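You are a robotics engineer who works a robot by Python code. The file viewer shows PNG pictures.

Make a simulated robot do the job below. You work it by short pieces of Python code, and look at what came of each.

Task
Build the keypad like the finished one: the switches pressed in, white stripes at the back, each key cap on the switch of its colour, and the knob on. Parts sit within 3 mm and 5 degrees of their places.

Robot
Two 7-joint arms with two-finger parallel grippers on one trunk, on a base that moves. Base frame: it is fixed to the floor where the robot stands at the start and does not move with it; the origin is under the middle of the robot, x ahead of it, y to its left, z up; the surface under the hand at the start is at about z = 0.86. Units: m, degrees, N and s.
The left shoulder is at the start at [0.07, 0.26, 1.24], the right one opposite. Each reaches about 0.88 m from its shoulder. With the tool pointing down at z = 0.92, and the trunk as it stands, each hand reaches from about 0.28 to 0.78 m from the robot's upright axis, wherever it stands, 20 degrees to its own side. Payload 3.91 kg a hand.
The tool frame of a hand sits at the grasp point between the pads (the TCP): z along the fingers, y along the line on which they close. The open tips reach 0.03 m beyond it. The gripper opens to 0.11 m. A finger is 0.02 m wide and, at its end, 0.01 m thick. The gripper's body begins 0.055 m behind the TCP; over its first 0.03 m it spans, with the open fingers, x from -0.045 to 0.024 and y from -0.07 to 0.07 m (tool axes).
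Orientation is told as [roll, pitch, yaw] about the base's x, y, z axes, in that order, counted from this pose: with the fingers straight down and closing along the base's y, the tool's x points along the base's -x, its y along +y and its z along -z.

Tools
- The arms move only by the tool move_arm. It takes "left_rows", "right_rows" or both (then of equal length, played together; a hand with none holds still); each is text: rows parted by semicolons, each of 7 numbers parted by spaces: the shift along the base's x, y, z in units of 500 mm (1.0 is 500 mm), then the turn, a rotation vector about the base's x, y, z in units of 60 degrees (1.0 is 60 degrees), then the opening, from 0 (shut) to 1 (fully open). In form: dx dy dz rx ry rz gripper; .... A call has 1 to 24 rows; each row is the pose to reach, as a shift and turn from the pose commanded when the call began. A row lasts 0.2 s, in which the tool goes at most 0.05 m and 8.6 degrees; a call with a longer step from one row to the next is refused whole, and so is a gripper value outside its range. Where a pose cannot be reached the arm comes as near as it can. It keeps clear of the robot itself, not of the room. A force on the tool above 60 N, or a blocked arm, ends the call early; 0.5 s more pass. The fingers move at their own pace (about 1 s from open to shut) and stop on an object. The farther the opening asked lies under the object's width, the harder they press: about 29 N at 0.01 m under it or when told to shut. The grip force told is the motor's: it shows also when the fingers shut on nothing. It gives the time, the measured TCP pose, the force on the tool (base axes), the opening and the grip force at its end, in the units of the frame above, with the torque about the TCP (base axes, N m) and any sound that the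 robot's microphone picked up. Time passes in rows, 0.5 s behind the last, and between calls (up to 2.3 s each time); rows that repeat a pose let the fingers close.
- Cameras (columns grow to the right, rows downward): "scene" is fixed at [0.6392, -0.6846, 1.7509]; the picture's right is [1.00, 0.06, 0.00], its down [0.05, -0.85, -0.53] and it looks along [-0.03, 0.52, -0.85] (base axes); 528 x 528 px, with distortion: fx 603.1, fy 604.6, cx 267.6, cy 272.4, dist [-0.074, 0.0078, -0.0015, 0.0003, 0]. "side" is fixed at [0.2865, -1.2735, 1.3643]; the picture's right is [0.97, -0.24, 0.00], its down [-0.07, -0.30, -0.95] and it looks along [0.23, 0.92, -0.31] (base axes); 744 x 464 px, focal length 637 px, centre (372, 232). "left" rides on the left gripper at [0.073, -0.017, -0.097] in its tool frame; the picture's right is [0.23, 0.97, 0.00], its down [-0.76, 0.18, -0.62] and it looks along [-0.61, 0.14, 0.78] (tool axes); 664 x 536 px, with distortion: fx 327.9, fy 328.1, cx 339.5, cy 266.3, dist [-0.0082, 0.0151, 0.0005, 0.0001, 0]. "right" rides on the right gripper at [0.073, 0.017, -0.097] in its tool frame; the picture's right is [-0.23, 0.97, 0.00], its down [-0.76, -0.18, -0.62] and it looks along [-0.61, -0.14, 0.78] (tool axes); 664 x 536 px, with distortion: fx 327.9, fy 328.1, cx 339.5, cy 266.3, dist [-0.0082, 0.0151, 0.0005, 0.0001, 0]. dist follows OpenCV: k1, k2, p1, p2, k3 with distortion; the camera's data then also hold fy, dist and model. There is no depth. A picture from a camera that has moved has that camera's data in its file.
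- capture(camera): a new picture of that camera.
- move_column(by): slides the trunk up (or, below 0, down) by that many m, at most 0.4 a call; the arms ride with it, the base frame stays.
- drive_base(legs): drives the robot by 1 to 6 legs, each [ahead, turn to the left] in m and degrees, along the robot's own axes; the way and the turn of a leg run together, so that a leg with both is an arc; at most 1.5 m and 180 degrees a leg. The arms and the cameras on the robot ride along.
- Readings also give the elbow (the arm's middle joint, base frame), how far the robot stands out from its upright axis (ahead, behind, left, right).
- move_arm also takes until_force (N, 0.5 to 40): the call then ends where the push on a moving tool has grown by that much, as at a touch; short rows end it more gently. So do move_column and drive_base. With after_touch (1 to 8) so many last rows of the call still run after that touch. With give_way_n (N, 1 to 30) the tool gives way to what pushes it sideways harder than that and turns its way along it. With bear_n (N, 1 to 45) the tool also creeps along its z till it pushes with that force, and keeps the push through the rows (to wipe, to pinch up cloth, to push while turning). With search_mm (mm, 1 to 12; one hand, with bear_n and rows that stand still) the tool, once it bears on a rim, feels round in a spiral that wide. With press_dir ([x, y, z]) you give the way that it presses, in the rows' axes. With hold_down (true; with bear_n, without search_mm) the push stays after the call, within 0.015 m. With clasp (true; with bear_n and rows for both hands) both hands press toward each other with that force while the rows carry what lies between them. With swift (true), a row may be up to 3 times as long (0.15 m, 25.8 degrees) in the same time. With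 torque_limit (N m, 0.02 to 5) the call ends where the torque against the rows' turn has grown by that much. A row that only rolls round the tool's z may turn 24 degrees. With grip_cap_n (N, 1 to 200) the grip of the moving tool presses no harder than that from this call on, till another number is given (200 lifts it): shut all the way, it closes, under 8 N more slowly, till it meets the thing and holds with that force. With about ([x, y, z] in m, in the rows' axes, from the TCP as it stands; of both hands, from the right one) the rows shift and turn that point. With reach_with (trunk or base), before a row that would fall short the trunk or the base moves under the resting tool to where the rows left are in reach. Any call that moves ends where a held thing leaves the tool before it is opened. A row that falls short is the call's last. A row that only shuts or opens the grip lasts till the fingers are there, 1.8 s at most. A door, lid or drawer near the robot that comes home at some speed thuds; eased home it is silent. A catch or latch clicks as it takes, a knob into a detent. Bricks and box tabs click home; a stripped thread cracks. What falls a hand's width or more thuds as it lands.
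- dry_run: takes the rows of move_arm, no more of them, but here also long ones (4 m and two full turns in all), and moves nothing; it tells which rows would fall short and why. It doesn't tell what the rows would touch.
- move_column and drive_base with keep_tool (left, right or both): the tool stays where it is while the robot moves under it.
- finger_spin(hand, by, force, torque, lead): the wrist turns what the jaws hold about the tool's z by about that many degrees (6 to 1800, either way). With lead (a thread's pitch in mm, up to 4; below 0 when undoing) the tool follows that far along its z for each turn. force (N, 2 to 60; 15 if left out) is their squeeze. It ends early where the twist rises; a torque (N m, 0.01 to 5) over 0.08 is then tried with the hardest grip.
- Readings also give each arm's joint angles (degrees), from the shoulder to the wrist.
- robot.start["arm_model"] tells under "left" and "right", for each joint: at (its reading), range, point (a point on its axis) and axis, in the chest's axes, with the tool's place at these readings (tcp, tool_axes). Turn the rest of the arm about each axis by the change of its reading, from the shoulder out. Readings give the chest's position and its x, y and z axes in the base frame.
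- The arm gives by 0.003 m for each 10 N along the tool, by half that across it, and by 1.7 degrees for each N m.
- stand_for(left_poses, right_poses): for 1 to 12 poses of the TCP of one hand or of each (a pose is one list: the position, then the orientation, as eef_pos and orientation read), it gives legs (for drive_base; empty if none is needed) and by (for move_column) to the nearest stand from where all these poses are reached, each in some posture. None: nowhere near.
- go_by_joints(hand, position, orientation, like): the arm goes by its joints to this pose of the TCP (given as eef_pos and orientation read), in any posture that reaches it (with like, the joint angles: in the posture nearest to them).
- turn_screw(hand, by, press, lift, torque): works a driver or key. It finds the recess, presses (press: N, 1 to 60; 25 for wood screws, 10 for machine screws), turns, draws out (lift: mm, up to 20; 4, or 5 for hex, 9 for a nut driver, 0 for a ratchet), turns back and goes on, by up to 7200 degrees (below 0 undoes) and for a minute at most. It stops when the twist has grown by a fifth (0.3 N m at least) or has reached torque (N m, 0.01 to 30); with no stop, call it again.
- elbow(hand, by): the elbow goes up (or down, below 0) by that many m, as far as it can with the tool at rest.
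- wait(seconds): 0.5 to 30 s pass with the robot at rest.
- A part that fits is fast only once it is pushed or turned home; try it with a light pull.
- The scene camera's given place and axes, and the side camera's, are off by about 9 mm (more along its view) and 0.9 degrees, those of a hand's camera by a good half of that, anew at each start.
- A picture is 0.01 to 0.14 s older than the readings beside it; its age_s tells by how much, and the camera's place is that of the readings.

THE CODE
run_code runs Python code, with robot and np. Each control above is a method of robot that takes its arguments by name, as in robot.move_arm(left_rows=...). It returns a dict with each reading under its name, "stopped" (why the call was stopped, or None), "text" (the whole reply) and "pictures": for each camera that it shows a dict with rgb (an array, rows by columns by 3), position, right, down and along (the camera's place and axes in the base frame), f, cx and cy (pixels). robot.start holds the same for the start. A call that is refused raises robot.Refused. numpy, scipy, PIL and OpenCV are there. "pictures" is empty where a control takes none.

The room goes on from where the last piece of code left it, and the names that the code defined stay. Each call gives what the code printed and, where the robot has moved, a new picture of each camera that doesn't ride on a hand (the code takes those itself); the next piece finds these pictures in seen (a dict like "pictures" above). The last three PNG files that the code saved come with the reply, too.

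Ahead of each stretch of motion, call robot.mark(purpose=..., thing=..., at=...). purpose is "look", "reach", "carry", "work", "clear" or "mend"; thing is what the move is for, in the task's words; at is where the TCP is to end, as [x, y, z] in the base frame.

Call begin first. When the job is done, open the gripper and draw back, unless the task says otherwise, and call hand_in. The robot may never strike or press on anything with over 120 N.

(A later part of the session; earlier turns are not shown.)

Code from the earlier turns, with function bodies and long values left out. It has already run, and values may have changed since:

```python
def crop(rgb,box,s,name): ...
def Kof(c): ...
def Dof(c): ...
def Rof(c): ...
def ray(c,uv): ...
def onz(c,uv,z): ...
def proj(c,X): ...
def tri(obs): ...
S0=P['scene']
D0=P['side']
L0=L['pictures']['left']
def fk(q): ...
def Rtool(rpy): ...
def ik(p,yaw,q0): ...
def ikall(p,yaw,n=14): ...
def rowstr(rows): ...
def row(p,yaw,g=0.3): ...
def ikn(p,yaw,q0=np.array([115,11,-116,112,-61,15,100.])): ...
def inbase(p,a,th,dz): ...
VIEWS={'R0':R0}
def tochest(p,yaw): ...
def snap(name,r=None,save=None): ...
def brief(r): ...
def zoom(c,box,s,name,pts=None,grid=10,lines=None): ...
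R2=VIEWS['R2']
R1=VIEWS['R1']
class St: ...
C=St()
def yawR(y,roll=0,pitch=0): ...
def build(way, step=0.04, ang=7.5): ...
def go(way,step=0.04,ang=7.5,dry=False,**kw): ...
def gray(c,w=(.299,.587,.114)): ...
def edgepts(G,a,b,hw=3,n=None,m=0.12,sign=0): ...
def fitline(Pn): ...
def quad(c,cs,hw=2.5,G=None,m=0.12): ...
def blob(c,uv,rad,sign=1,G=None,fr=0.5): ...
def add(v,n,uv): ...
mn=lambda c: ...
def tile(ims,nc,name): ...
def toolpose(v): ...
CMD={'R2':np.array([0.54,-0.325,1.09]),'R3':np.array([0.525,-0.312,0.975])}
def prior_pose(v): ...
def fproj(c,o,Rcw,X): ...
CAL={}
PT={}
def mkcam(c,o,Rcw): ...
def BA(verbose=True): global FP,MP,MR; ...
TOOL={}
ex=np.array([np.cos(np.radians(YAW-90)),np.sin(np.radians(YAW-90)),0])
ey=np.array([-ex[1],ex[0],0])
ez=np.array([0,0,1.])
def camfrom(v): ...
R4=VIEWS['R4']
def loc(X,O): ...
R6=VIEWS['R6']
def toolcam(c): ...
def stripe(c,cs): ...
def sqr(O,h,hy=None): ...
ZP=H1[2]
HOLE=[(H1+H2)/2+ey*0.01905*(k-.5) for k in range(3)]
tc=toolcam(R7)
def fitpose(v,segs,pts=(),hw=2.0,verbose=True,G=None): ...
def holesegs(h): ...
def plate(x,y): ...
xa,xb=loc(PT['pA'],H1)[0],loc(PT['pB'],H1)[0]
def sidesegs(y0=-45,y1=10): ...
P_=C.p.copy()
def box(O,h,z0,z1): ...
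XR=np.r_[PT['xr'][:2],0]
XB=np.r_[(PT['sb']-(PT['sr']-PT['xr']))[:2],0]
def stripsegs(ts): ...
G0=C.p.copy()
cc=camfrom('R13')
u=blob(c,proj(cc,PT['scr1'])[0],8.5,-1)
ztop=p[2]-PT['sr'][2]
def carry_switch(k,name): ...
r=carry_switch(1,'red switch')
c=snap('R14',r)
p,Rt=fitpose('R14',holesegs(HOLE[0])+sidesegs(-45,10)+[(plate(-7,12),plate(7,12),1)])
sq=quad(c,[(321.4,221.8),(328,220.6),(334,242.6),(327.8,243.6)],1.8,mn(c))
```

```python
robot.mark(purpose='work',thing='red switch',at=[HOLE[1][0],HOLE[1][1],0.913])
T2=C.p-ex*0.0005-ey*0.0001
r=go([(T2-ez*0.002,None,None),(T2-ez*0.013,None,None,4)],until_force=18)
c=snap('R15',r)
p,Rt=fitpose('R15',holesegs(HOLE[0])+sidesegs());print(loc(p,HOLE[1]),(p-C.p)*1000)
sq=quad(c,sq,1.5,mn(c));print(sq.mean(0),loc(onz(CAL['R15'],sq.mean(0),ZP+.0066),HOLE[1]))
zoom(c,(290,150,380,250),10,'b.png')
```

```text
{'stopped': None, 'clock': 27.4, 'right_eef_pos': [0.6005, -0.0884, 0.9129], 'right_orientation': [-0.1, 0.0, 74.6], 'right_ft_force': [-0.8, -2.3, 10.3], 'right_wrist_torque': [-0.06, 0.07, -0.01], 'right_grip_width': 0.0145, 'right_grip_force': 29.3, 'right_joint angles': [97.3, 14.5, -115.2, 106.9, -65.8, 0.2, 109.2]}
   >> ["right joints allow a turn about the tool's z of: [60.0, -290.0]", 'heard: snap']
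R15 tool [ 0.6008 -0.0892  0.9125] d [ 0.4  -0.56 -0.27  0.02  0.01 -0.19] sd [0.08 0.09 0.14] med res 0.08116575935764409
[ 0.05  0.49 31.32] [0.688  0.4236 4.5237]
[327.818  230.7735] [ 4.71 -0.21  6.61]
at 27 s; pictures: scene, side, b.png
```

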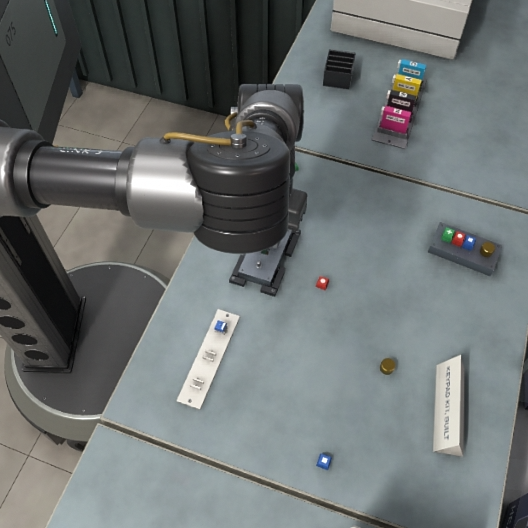

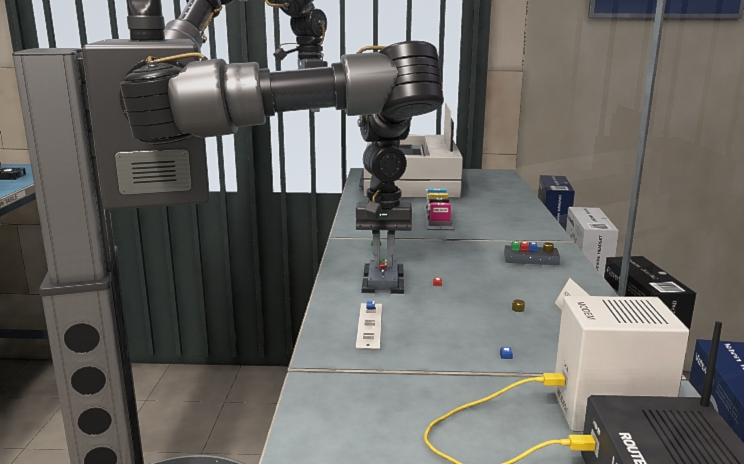

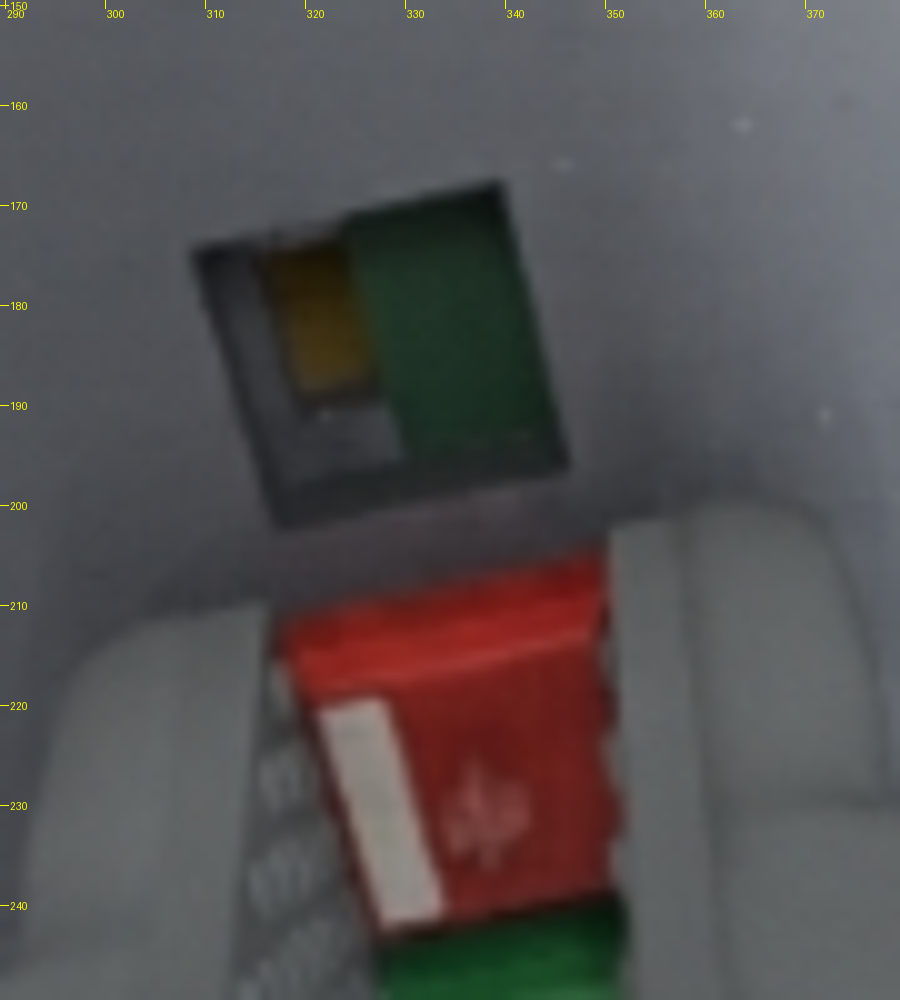

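```python
P_=C.p.copy()
robot.mark(purpose='clear',thing='red switch',at=(P_+ez*0.034-ey*0.012).tolist())
r=go([(P_+ez*0.002,None,0.026),(P_+ez*0.002,None,0.028),(P_+ez*0.013,None,None),(P_+ez*0.034-ey*0.012,None,None)])
c=snap('R16',r)
p,Rt=fitpose('R16',holesegs(HOLE[0])+sidesegs());print(loc(p,HOLE[1]),(p-C.p)*1000)
def swpts(k): return [HOLE[k]+ez*0.009,HOLE[k]+ez*0.0066+ex*0.0047]+sqr(HOLE[k],.0078)[:2]
zoom(c,(290,150,380,270),8,'a.png',pts=proj(CAL['R16'],swpts(1)+swpts(2)))
robot.mark(purpose='reach',thing='blue switch',at=[XB[0],XB[1],0.905])
r=go([(XB+ey*0.04+ez*0.94,None,0.028),(XB+ey*0.01+ez*0.929,None,None),(XB+ez*0.92,None,None)],step=0.045)
CMD['R17']=C.p.copy()
c=snap('R17',r)
p,Rt=fitpose('R17',stripsegs([(0.15,.3),(.3,.45),(.45,.6),(.6,.7)])[1:]);print((p-C.p)*1000)
cc=CAL['R17']
zoom(c,(260,110,400,320),6,'b.png',pts=proj(cc,[PT[n] for n in ['sb','scr2','stC','stD']]),lines=[proj(cc,sqr(XB+ez*(PT['sr'][2]-.0066),.0078))])
```

```text
{'stopped': None, 'clock': 28.9, 'right_eef_pos': [0.5972, -0.1004, 0.9439], 'right_orientation': [-0.1, -0.1, 74.6], 'right_ft_force': [-0.2, -1.0, 0.4], 'right_wrist_torque': [0.0, 0.03, 0.02], 'right_grip_width': 0.0286, 'right_grip_force': 0.0, 'right_joint angles': [100.6, 17.0, -113.2, 111.0, -67.8, 2.3, 110.9]}
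   >> ["right joints allow a turn about the tool's z of: [60.0, -290.0]"]
R16 tool [ 0.5961 -0.1008  0.9428] d [-0.94 -0.35 -0.93  0.01  0.01 -0.03] sd [0.1  0.13 0.19] med res 0.057645036354929846
[ -1.37 -11.95  61.61] [-0.7953  0.3793  0.8147]
{'stopped': None, 'clock': 30.4, 'right_eef_pos': [0.5356, -0.2526, 0.9209], 'right_orientation': [-0.1, 0.0, 74.6], 'right_ft_force': [-0.1, 0.0, 1.0], 'right_wrist_torque': [-0.03, -0.01, -0.01], 'right_grip_width': 0.0286, 'right_grip_force': 0.1, 'right_joint angles': [100.6, 41.2, -120.2, 130.0, -67.0, -8.3, 103.4]}
   >> ["right joints allow a turn about the tool's z of: [70.0, -270.0]"]
R17 tool [ 0.5351 -0.2532  0.9203] d [-0.04  0.01 -0.23  0.    0.   -0.01] sd [0.28 0.96 0.22] med res 0.1180914198163508
[0.4662 1.0389 0.2905]
at 30 s; pictures: scene, side, a.png, b.png
```

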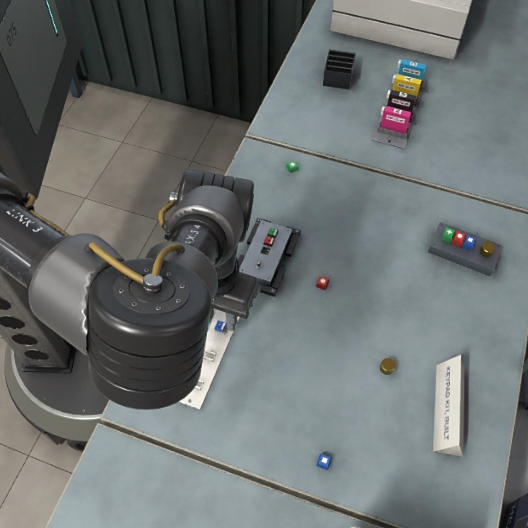

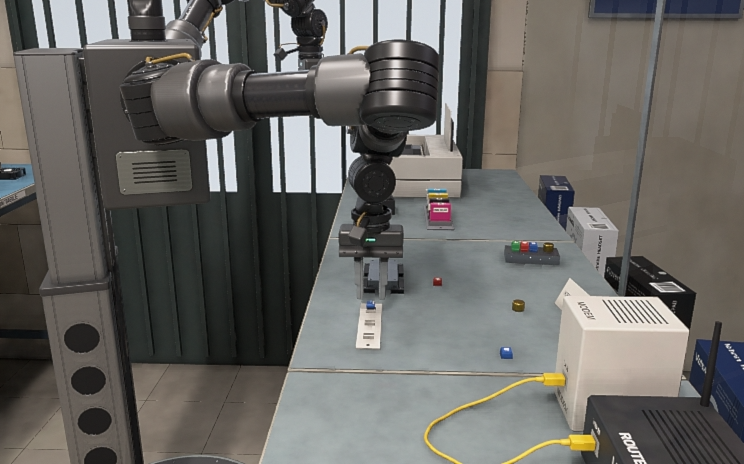

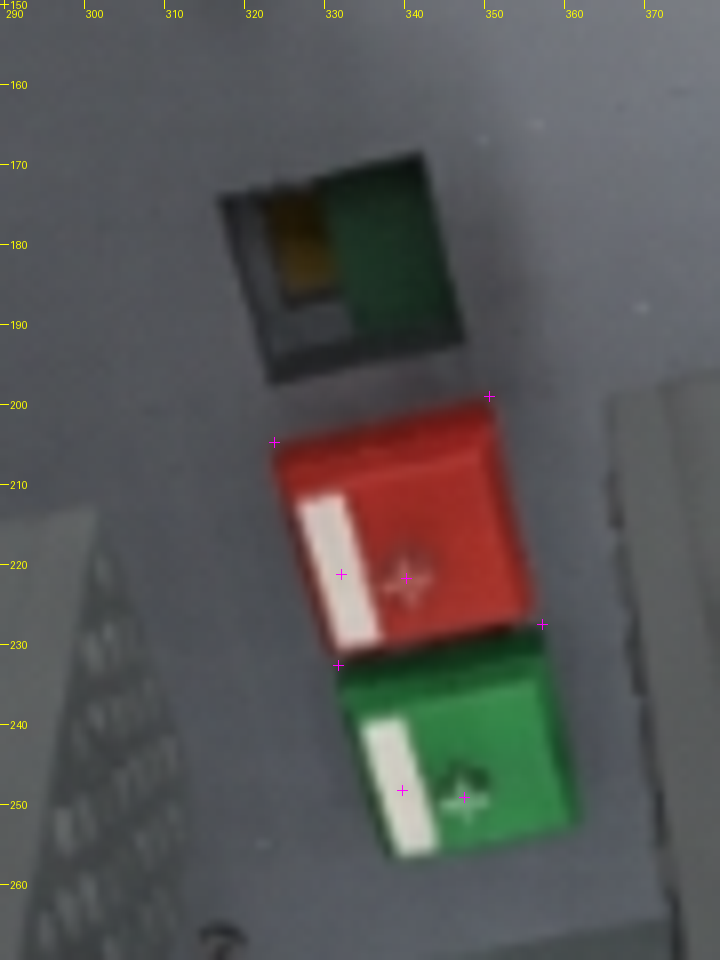

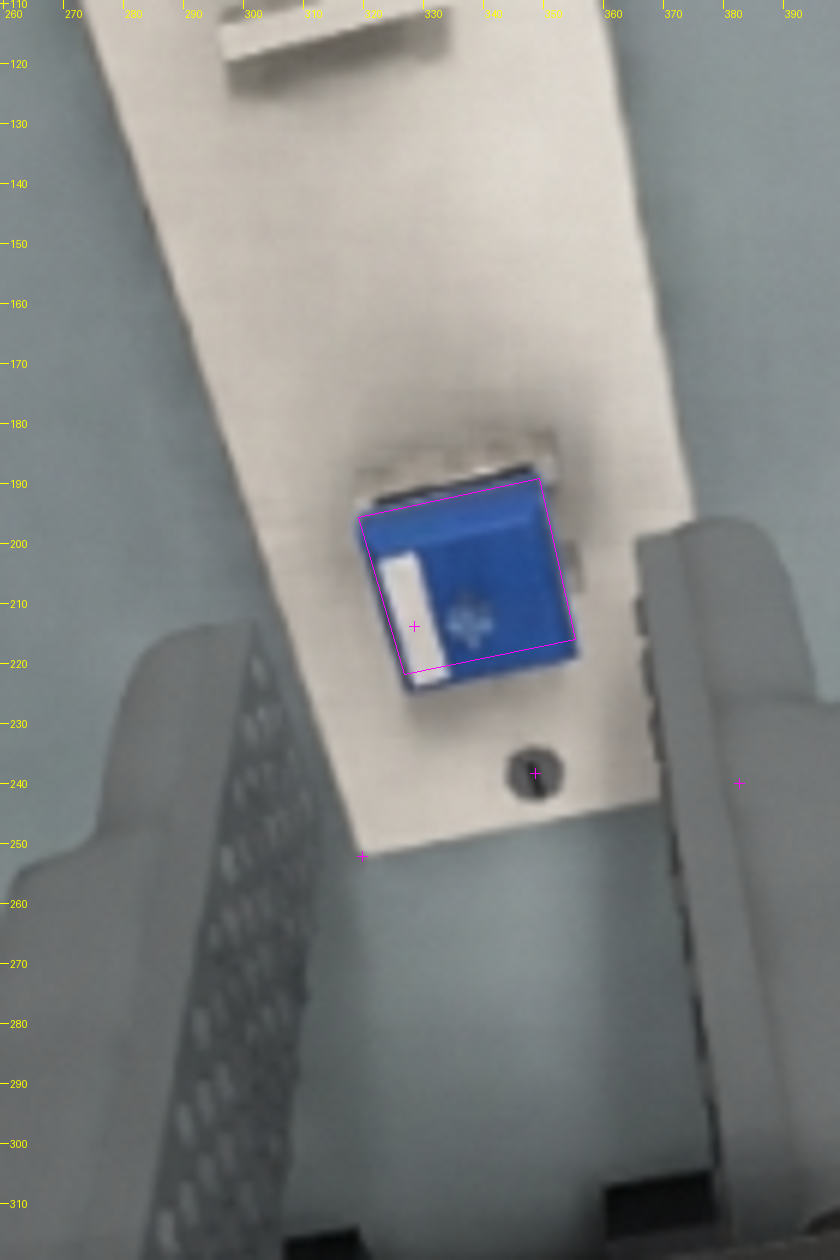

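```python
C.p=C.p+np.array([0.0003,0.0006,0.0004])   # resync my record of the commanded pose
G0=XB-ey*0.0007;G0[2]=0.9049
r=go([(G0,None,0.024,2),(G0,None,0.0,1)])
c=snap('R18',r)
p,Rt=fitpose('R18',stripsegs([(0.25,.4),(.4,.55),(.55,.7)])[1:]);ztop=p[2]-PT['sr'][2];print('ztop',ztop)
assert 0.013<r['right_grip_width']<0.016
r=carry_switch(0,'blue switch')
c=snap('R19',r)
def endsegs(): return [(plate(xb+2,-55.5),plate(-12,-55.5)),(plate(-10,-55.5),plate(10,-55.5)),(plate(12,-55.5),plate(xa-2,-55.5))]
p,Rt=fitpose('R19',sidesegs(-54,10)+endsegs()+[(plate(7,-7.05),plate(-7,-7.05),-1)]);print(loc(p,HOLE[0]),(p-C.p)*1000)
sq=quad(c,[(321.4,221.3),(328,220),(334,242),(327.8,243)],1.8,mn(c));print(sq.mean(0),'stripe',np.mean([onz(tc,u,ztop)*1000 for u in sq],0))
zoom(c,(290,150,380,250),10,'b.png',pts=sq,lines=[proj(CAL['R19'],sqr(h,.00705)) for h in HOLE[:1]])
zoom(c,(200,20,420,260),4,'a.png',pts=proj(CAL['R19'],[PT[n] for n in ['k1','k2','pA','pB','j1','j2','sh']]),grid=20)
```

```text
{'stopped': None, 'clock': 31.7, 'right_eef_pos': [0.5347, -0.256, 0.9051], 'right_orientation': [0.0, 0.0, 74.6], 'right_ft_force': [0.2, -0.8, 0.7], 'right_wrist_torque': [0.01, -0.01, 0.0], 'right_grip_width': 0.0144, 'right_grip_force': 29.1, 'right_joint angles': [98.3, 41.3, -120.6, 128.7, -66.3, -10.3, 102.0]}
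   >> ["right joints allow a turn about the tool's z of: [70.0, -270.0]"]
R18 tool [ 0.534  -0.2558  0.905 ] d [-0.5   0.11 -0.06 -0.    0.   -0.01] sd [0.29 1.   0.2 ] med res 0.0812862033834469
ztop 0.02451883178640868
{'stopped': None, 'clock': 33.7, 'right_eef_pos': [0.5955, -0.1083, 0.9214], 'right_orientation': [0.0, 0.0, 74.6], 'right_ft_force': [-0.2, -0.4, 0.2], 'right_wrist_torque': [-0.03, -0.02, 0.02], 'right_grip_width': 0.0144, 'right_grip_force': 28.7, 'right_joint angles': [99.1, 17.6, -115.1, 110.9, -66.2, 0.4, 109.8]}
   >> ["right joints allow a turn about the tool's z of: [60.0, -290.0]"]
R19 tool [ 0.5952 -0.1089  0.921 ] d [-0.34 -0.46 -0.39  0.03  0.    0.02] sd [0.07 0.06 0.12] med res 0.0724900247281524
[-0.09 -0.97 39.8 ] [-0.3423 -0.9142  0.0044]
[328.0582 232.5219] stripe [-0.3007 -4.7096 24.5188]
at 34 s; pictures: scene, side, b.png, a.png
```

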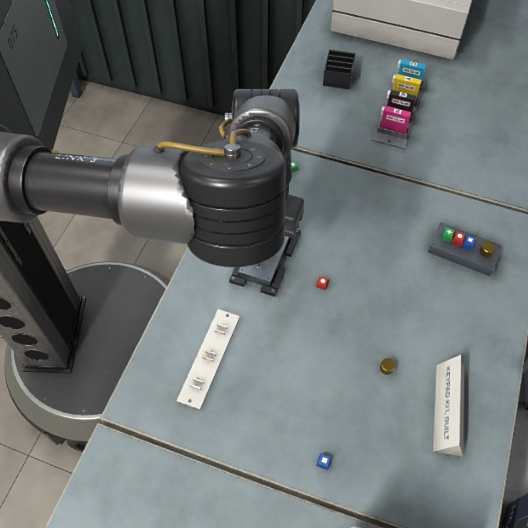

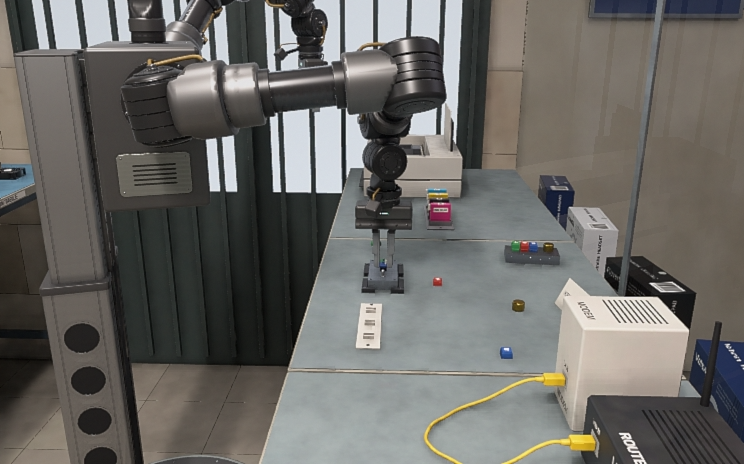

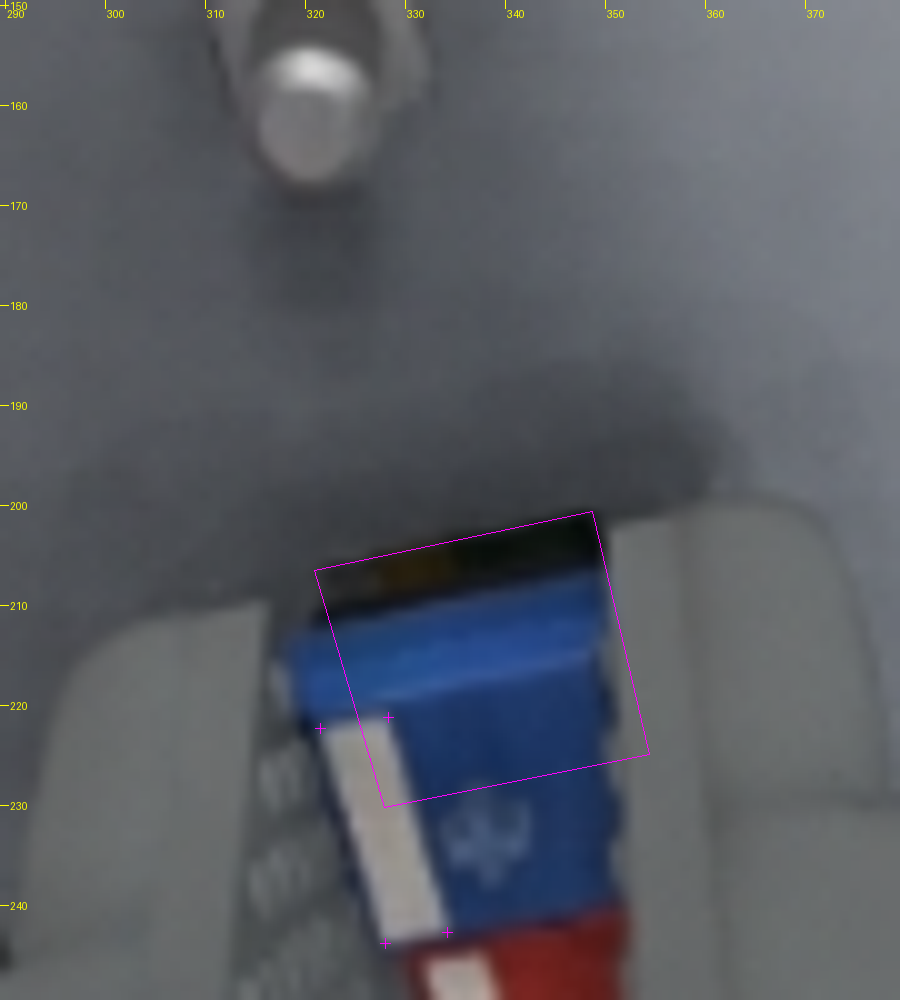

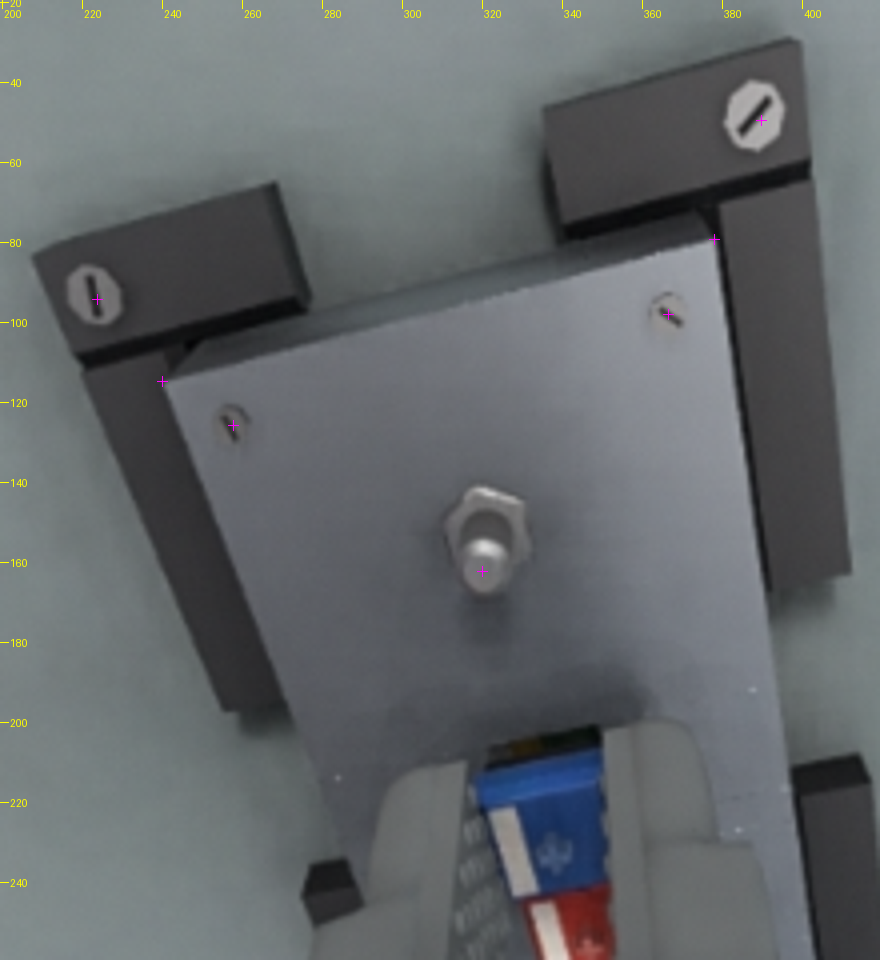

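```python
robot.mark(purpose='work',thing='blue switch',at=[HOLE[0][0],HOLE[0][1],0.912])
T2=C.p+ex*0.0001+ey*0.0006
r=go([(T2-ez*0.002,None,None),(T2-ez*0.0132,None,None,4)],until_force=18)
c=snap('R20',r)
p,Rt=fitpose('R20',sidesegs(-54,10)+endsegs());print(loc(p,HOLE[0]),(p-C.p)*1000)
sq=quad(c,sq,1.5,mn(c));print(sq.mean(0),loc(onz(CAL['R20'],sq.mean(0),ZP+.0066),HOLE[0]))
zoom(c,(290,150,380,250),8,'b.png')
# green cap, seen in earlier pictures
gc=onz(CAL['S0'],(292.7,164.8),PT['rc'][2]);print(gc)
tile([zoom(S0,(277,152,307,182),16,None),zoom(L0,(51,168,91,208),12,None),zoom(R6,(147,170,197,220),10,None),zoom(R2,(75,55,125,105),10,None)],2,'a.png')
```

```text
{'stopped': None, 'clock': 35.0, 'right_eef_pos': [0.595, -0.1084, 0.9133], 'right_orientation': [-0.3, 0.0, 74.6], 'right_ft_force': [-0.7, -2.2, 10.9], 'right_wrist_torque': [-0.05, 0.01, 0.01], 'right_grip_width': 0.0144, 'right_grip_force': 29.4, 'right_joint angles': [97.9, 17.4, -115.5, 110.0, -65.9, -0.7, 109.2]}
   >> ["right joints allow a turn about the tool's z of: [60.0, -290.0]", 'heard: snap']
R20 tool [ 0.5953 -0.1082  0.9117] d [ 0.14  0.08 -1.4  -0.    0.    0.03] sd [0.06 0.05 0.12] med res 0.05047968974083461
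[-0.17 -0.24 30.52] [-0.483  -0.7403  3.9203]
[328.0822 232.5992] [ 4.54 -0.4   6.61]
[0.6329 0.1002 0.8715]
at 35 s; pictures: scene, side, b.png, a.png
```

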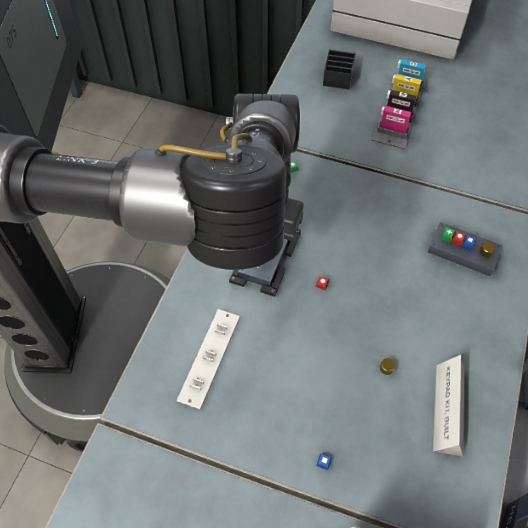

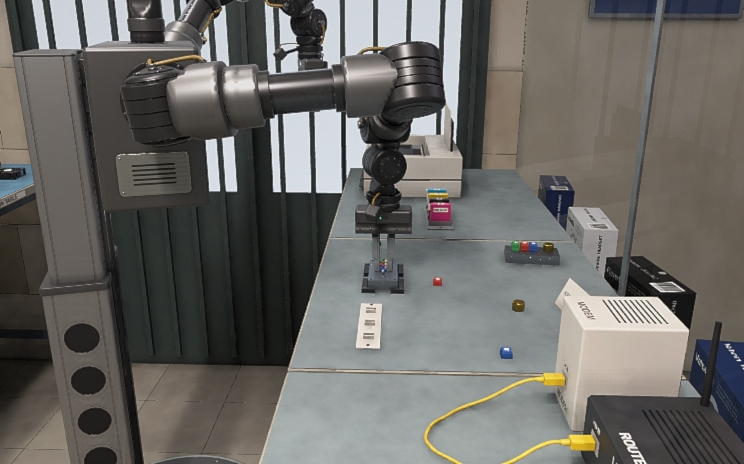

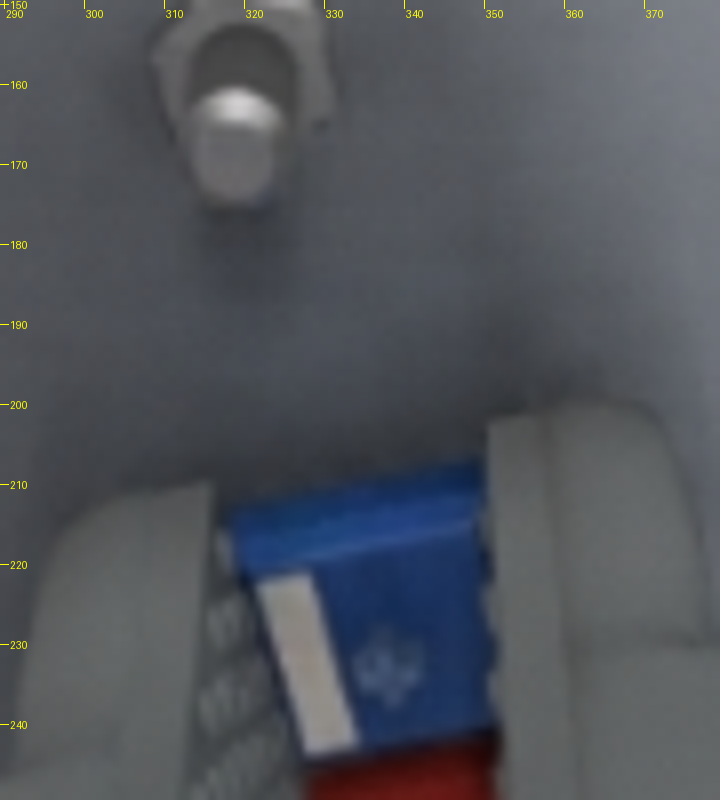

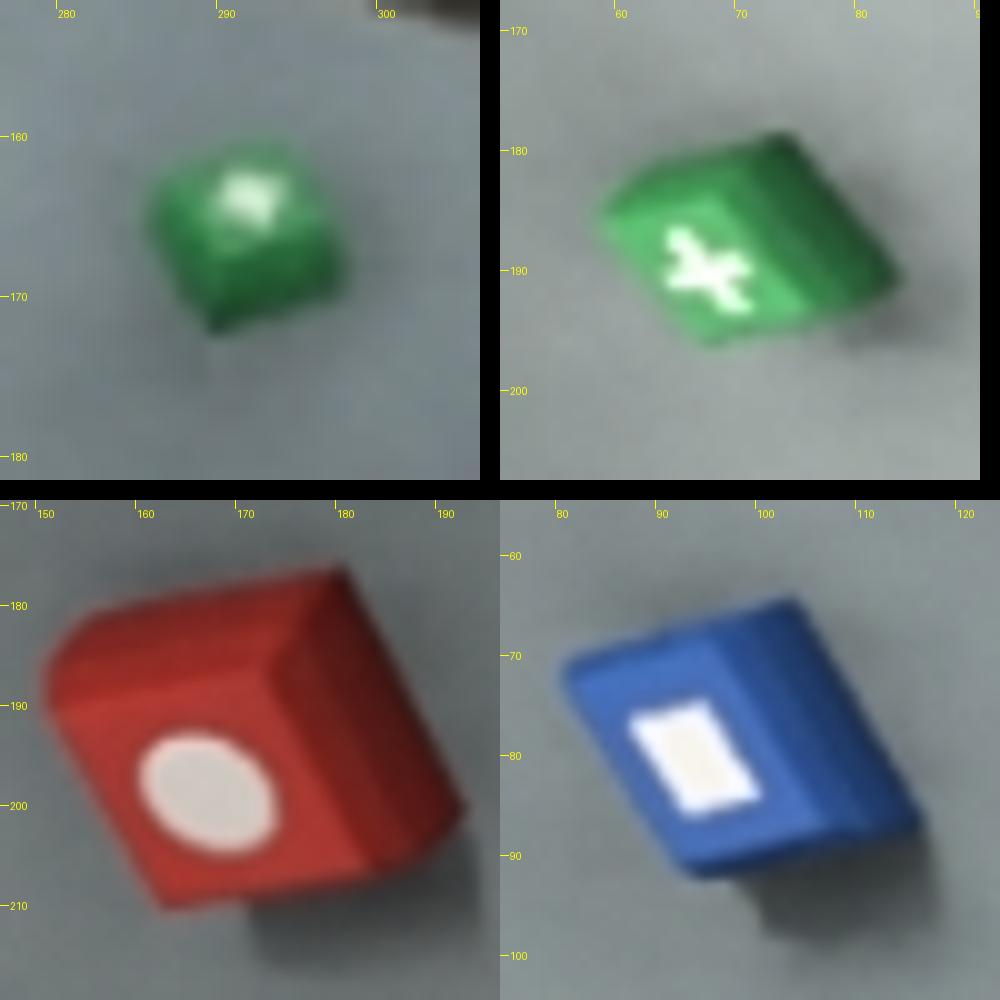

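```python
zt=PT['rc'][2];print('cap top',zt,'strip',PT['stA'][2])
def ang(a,b): d=b-a;return np.degrees(np.arctan2(d[1],d[0]))
c=CAL['R6'];top=[onz(c,u,zt) for u in [(151.3,190.7),(173.2,186.3),(184,206.3),(163,210.5)]];print('red top',[loc(t,PT['rc']).tolist() for t in top],[ang(top[i],top[(i+1)%4]) for i in range(4)])
for z in (0.8605,0.8615,0.8625): print(z,[loc(onz(c,u,z),PT['rc']).tolist() for u in [(155.5,180.7),(181,176),(193.3,200.3)]])
for z in (0.865,0.866,0.867,0.868): print('knee',z,[loc(onz(c,u,z),PT['rc']).tolist() for u in [(151,186),(177.2,181.3),(189.3,204.7)]])
c=CAL['R2'];b=[onz(c,u,0.8612) for u in [(104,64),(117,86.3)]];print('blue',ang(*b));b=[onz(c,u,zt) for u in [(87.2,76),(95.2,74.4),(100.7,84.4),(92.8,86.3)]];print([ang(b[i],b[(i+1)%4]) for i in range(4)],PT['bc'])
b=[onz(L0,u,0.8612) for u in [(62.5,181.3),(74.3,178.3),(84,190.7)]];print('green',ang(b[0],b[1]),ang(b[1],b[2]))
b=[onz(CAL['S0'],u,0.8612) for u in [(290,172.5),(298.3,169.7)]];print(ang(*b))
print('modem base',[onz(CAL['R0'],u,0.861) for u in [(304.5,282.5),(248,281.5)]],[onz(CAL['R1'],u,0.861) for u in [(252,209),(184,204)]])
zoom(R1,(130,190,290,350),6,'a.png',grid=20)
print(tri([(CAL['R1'],(139,265)),(D0,(583.5,329.5))]),tri([(CAL['R1'],(433,226.5)),(CAL['R2'],(157.5,251)),(CAL['S0'],(387.8,365))]))
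tile([zoom(VIEWS['R3'],(60,295,115,340),10,None),zoom(R4,(0,335,55,380),10,None),zoom(R1,(410,205,455,245),10,None),zoom(R2,(138,230,183,270),10,None)],2,'b.png')
```

```text
cap top 0.8715016504672126 strip 0.8627017596008123
red top [[6.89, -7.28, 0.0], [-8.05, -6.8, 0.0], [-7.54, 7.33, 0.0], [7.39, 6.94, 0.0]] [np.float64(162.75311650202988), np.float64(72.53633658257831), np.float64(-16.87377815506101), np.float64(-107.40829794704622)]
0.8605 [[7.93, -9.48, -11.0], [-9.87, -8.59, -11.0], [-9.12, 8.94, -11.0]]
0.8615 [[7.27, -9.77, -10.0], [-10.45, -8.88, -10.0], [-9.7, 8.56, -10.0]]
0.8625 [[6.6, -10.05, -9.0], [-11.03, -9.17, -9.0], [-10.28, 8.19, -9.0]]
knee 0.865 [[9.77, -8.2, -6.5], [-8.3, -7.24, -6.5], [-7.54, 9.58, -6.5]]
knee 0.866 [[9.08, -8.5, -5.5], [-8.9, -7.54, -5.5], [-8.15, 9.2, -5.5]]
knee 0.867 [[8.39, -8.8, -4.5], [-9.5, -7.85, -4.5], [-8.75, 8.81, -4.5]]
knee 0.868 [[7.7, -9.09, -3.5], [-10.1, -8.15, -3.5], [-9.35, 8.42, -3.5]]
blue 73.68889410932424
[np.float64(160.87395176327072), np.float64(69.92688882540922), np.float64(-17.40535386258809), np.float64(-111.50553834198469)] [ 0.7071 -0.455   0.8715]
green 116.80603327010041 25.845899929980686
28.147263673854674
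modem base [array([ 0.732 , -0.5644,  0.861 ]), array([ 0.7071, -0.6604,  0.861 ])] [array([ 0.7308, -0.5647,  0.861 ]), array([ 0.7051, -0.6606,  0.861 ])]
(array([ 0.7053, -0.6546,  1.0118]), [array([-0.1,  1.9]), array([-1.4,  1. ])]) (array([ 0.803 , -0.3005,  0.87  ]), [array([ 0.2, -0.4]), array([-0.4,  0.4]), array([0. , 0.3])])
at 35 s; pictures: a.png, b.png
```

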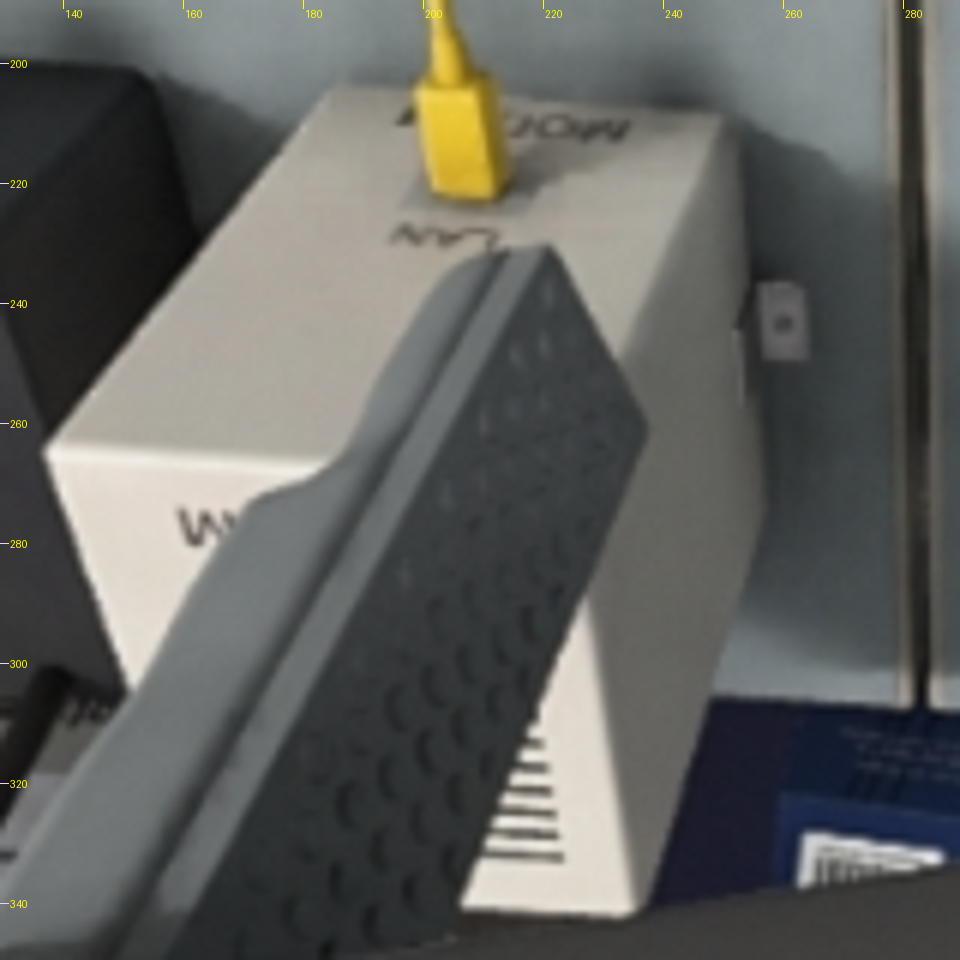

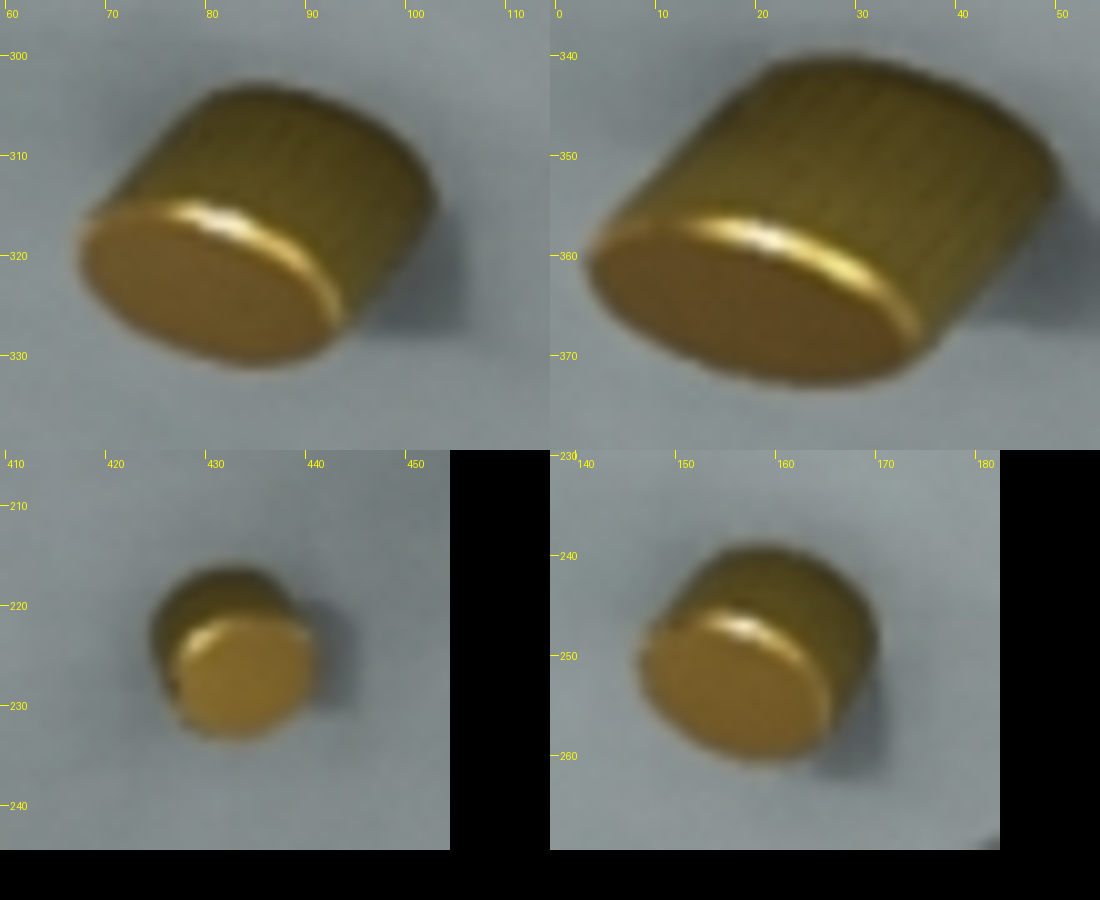

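```python
P_=C.p.copy()
robot.mark(purpose='clear',thing='blue switch',at=(P_+ez*0.034+ey*0.008).tolist())
GC=np.r_[gc[:2],0]
r=go([(P_+ez*0.002,None,0.026),(P_+ez*0.002,None,0.028),(P_+ez*0.013,None,None),(P_+ez*0.034+ey*0.008,None,None)])
c=snap('R21',r)
p,Rt=fitpose('R21',sidesegs(-54,10)+endsegs());print(loc(p,HOLE[0]),(p-C.p)*1000)
zoom(c,(280,150,380,280),8,'a.png',pts=proj(CAL['R21'],swpts(0)+swpts(1)+swpts(2)))
robot.mark(purpose='reach',thing='green key cap',at=[GC[0],GC[1],0.892])
way=[(GC-ey*0.045+ez*0.94,108,0.034),(GC-ey*0.01+ez*0.925,114,None),(GC+ez*0.914,116.5,None)]
go(way,dry=True)
```

```text
{'stopped': None, 'clock': 36.5, 'right_eef_pos': [0.5981, -0.0991, 0.9429], 'right_orientation': [-0.2, 0.1, 74.6], 'right_ft_force': [0.3, -1.1, -0.1], 'right_wrist_torque': [-0.01, 0.0, -0.01], 'right_grip_width': 0.0283, 'right_grip_force': 0.0, 'right_joint angles': [101.4, 16.6, -114.1, 110.8, -67.0, 3.0, 110.9]}
   >> ["right joints allow a turn about the tool's z of: [60.0, -290.0]"]
R21 tool [ 0.5976 -0.0995  0.9427] d [-0.61 -0.28 -0.15 -0.    0.    0.  ] sd [0.09 0.08 0.16] med res 0.06070564520928878
[-0.29  8.73 61.5 ] [-0.3422  0.2302  0.8986]
7 every row is in reach
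at 37 s; pictures: scene, side, a.png
```

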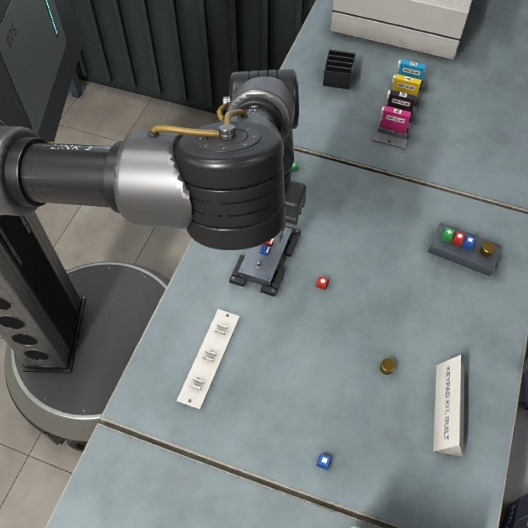

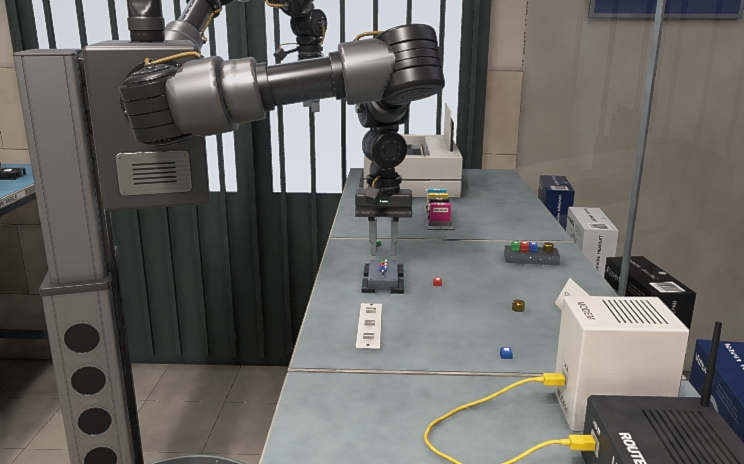

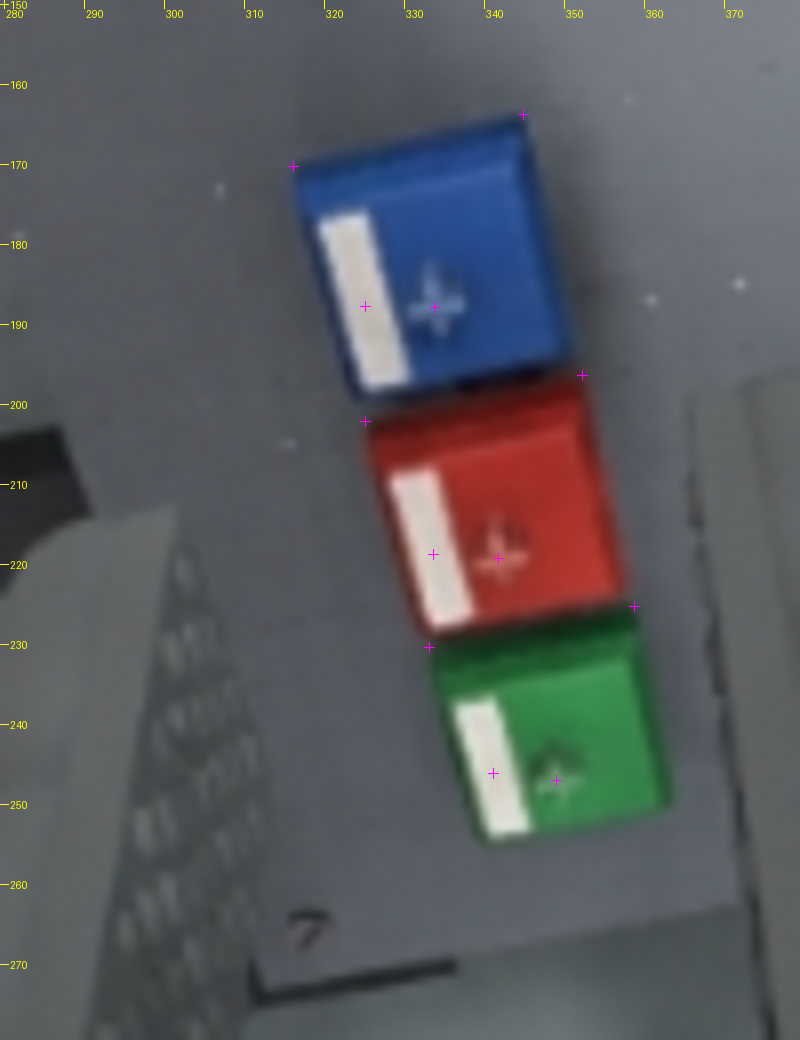

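```python
C.p=C.p+np.array([0,0,0.0005])
r=go(way)
CMD['R22']=C.p.copy()
c=snap('R22',r,'a.png');cc=camfrom('R22')
zoom(c,(290,160,390,260),10,'b.png',pts=proj(cc,[gc]))
```

```text
{'stopped': None, 'clock': 38.9, 'right_eef_pos': [0.6328, 0.1013, 0.9144], 'right_orientation': [-0.1, 0.2, 116.7], 'right_ft_force': [-0.2, 0.2, 0.1], 'right_wrist_torque': [0.01, -0.02, 0.02], 'right_grip_width': 0.0347, 'right_grip_force': 0.1, 'right_joint angles': [98.5, -15.6, -120.0, 72.2, -61.3, 17.2, 66.4]}
   >> ["right joints allow a turn about the tool's z of: [120.0, -250.0]"]
at 39 s; pictures: scene, side, a.png, b.png
```

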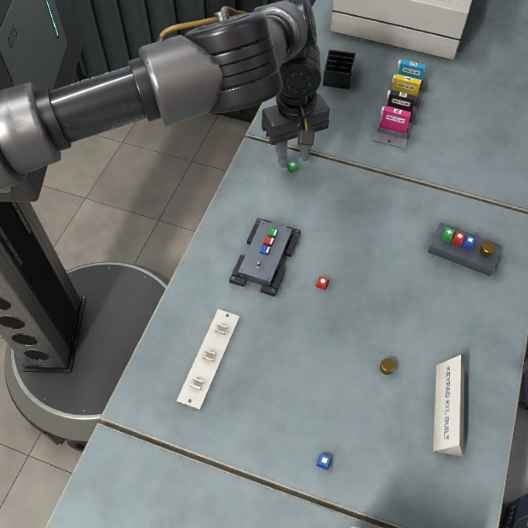

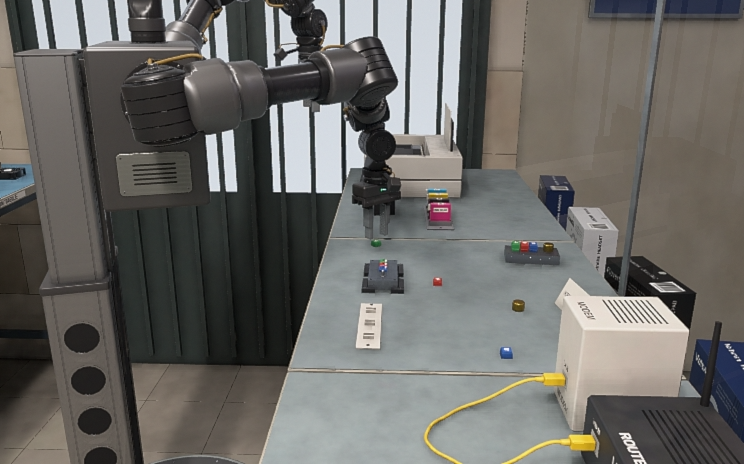

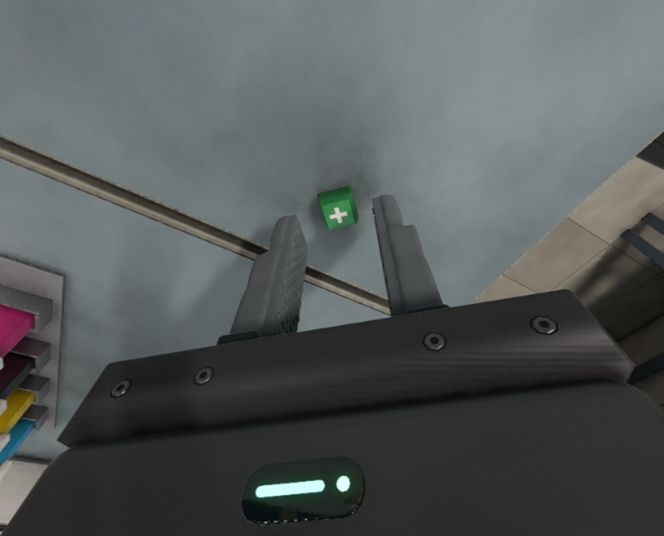

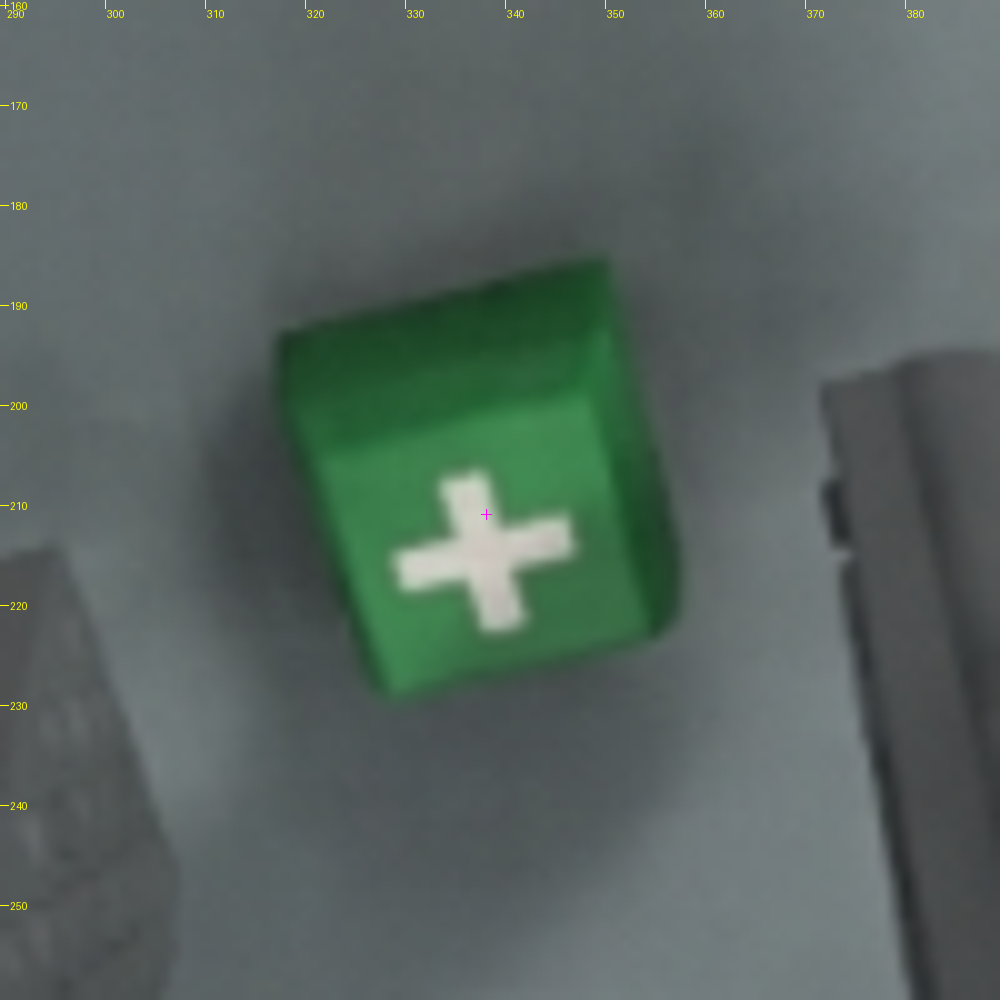

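```python
c=VIEWS['R22'];p,Rt=TOOL['R22'];print(p)
u=blob(c,(338,214.7),11,1,mn(c));zt_=p[2]-0.8715;print(u,onz(tc,u,zt_)*1000)
Gg=c['rgb'][:,:,1].astype(float)
tq=quad(c,[(321,205.3),(348,198.6),(354.5,223.2),(328.5,229.3)],1.3,Gg);print([(onz(tc,u,zt_)*1000).round(2).tolist() for u in tq])
for dz in (0.0105,0.0115): print([(onz(tc,u,zt_+dz)*1000).round(2).tolist() for u in [(317.2,192.6),(350.3,184.9)]])
e=edgepts(Gg,(317.2,192.6),(350.3,184.9),1.5);E=np.array([onz(tc,u,zt_+0.011) for u in e])*1000;print(E.mean(0),np.degrees(np.polyfit(E[:,1],E[:,0],1)[0]))
```

```text
[0.6329 0.1007 0.9141]
[337.7945 214.6859] [-1.7857 -0.4105 42.6372]
[[5.32, -7.61, 42.64], [5.89, 6.82, 42.64], [-8.43, 6.95, 42.64], [-8.81, -7.17, 42.64]]
[[7.77, -9.28, 53.14], [8.02, 8.54, 53.14]]
[[7.32, -9.45, 54.14], [7.58, 8.47, 54.14]]
[ 7.6922 -0.3768 53.6372] 0.9332376847069843
at 39 s; pictures: none, as the robot has not moved
```

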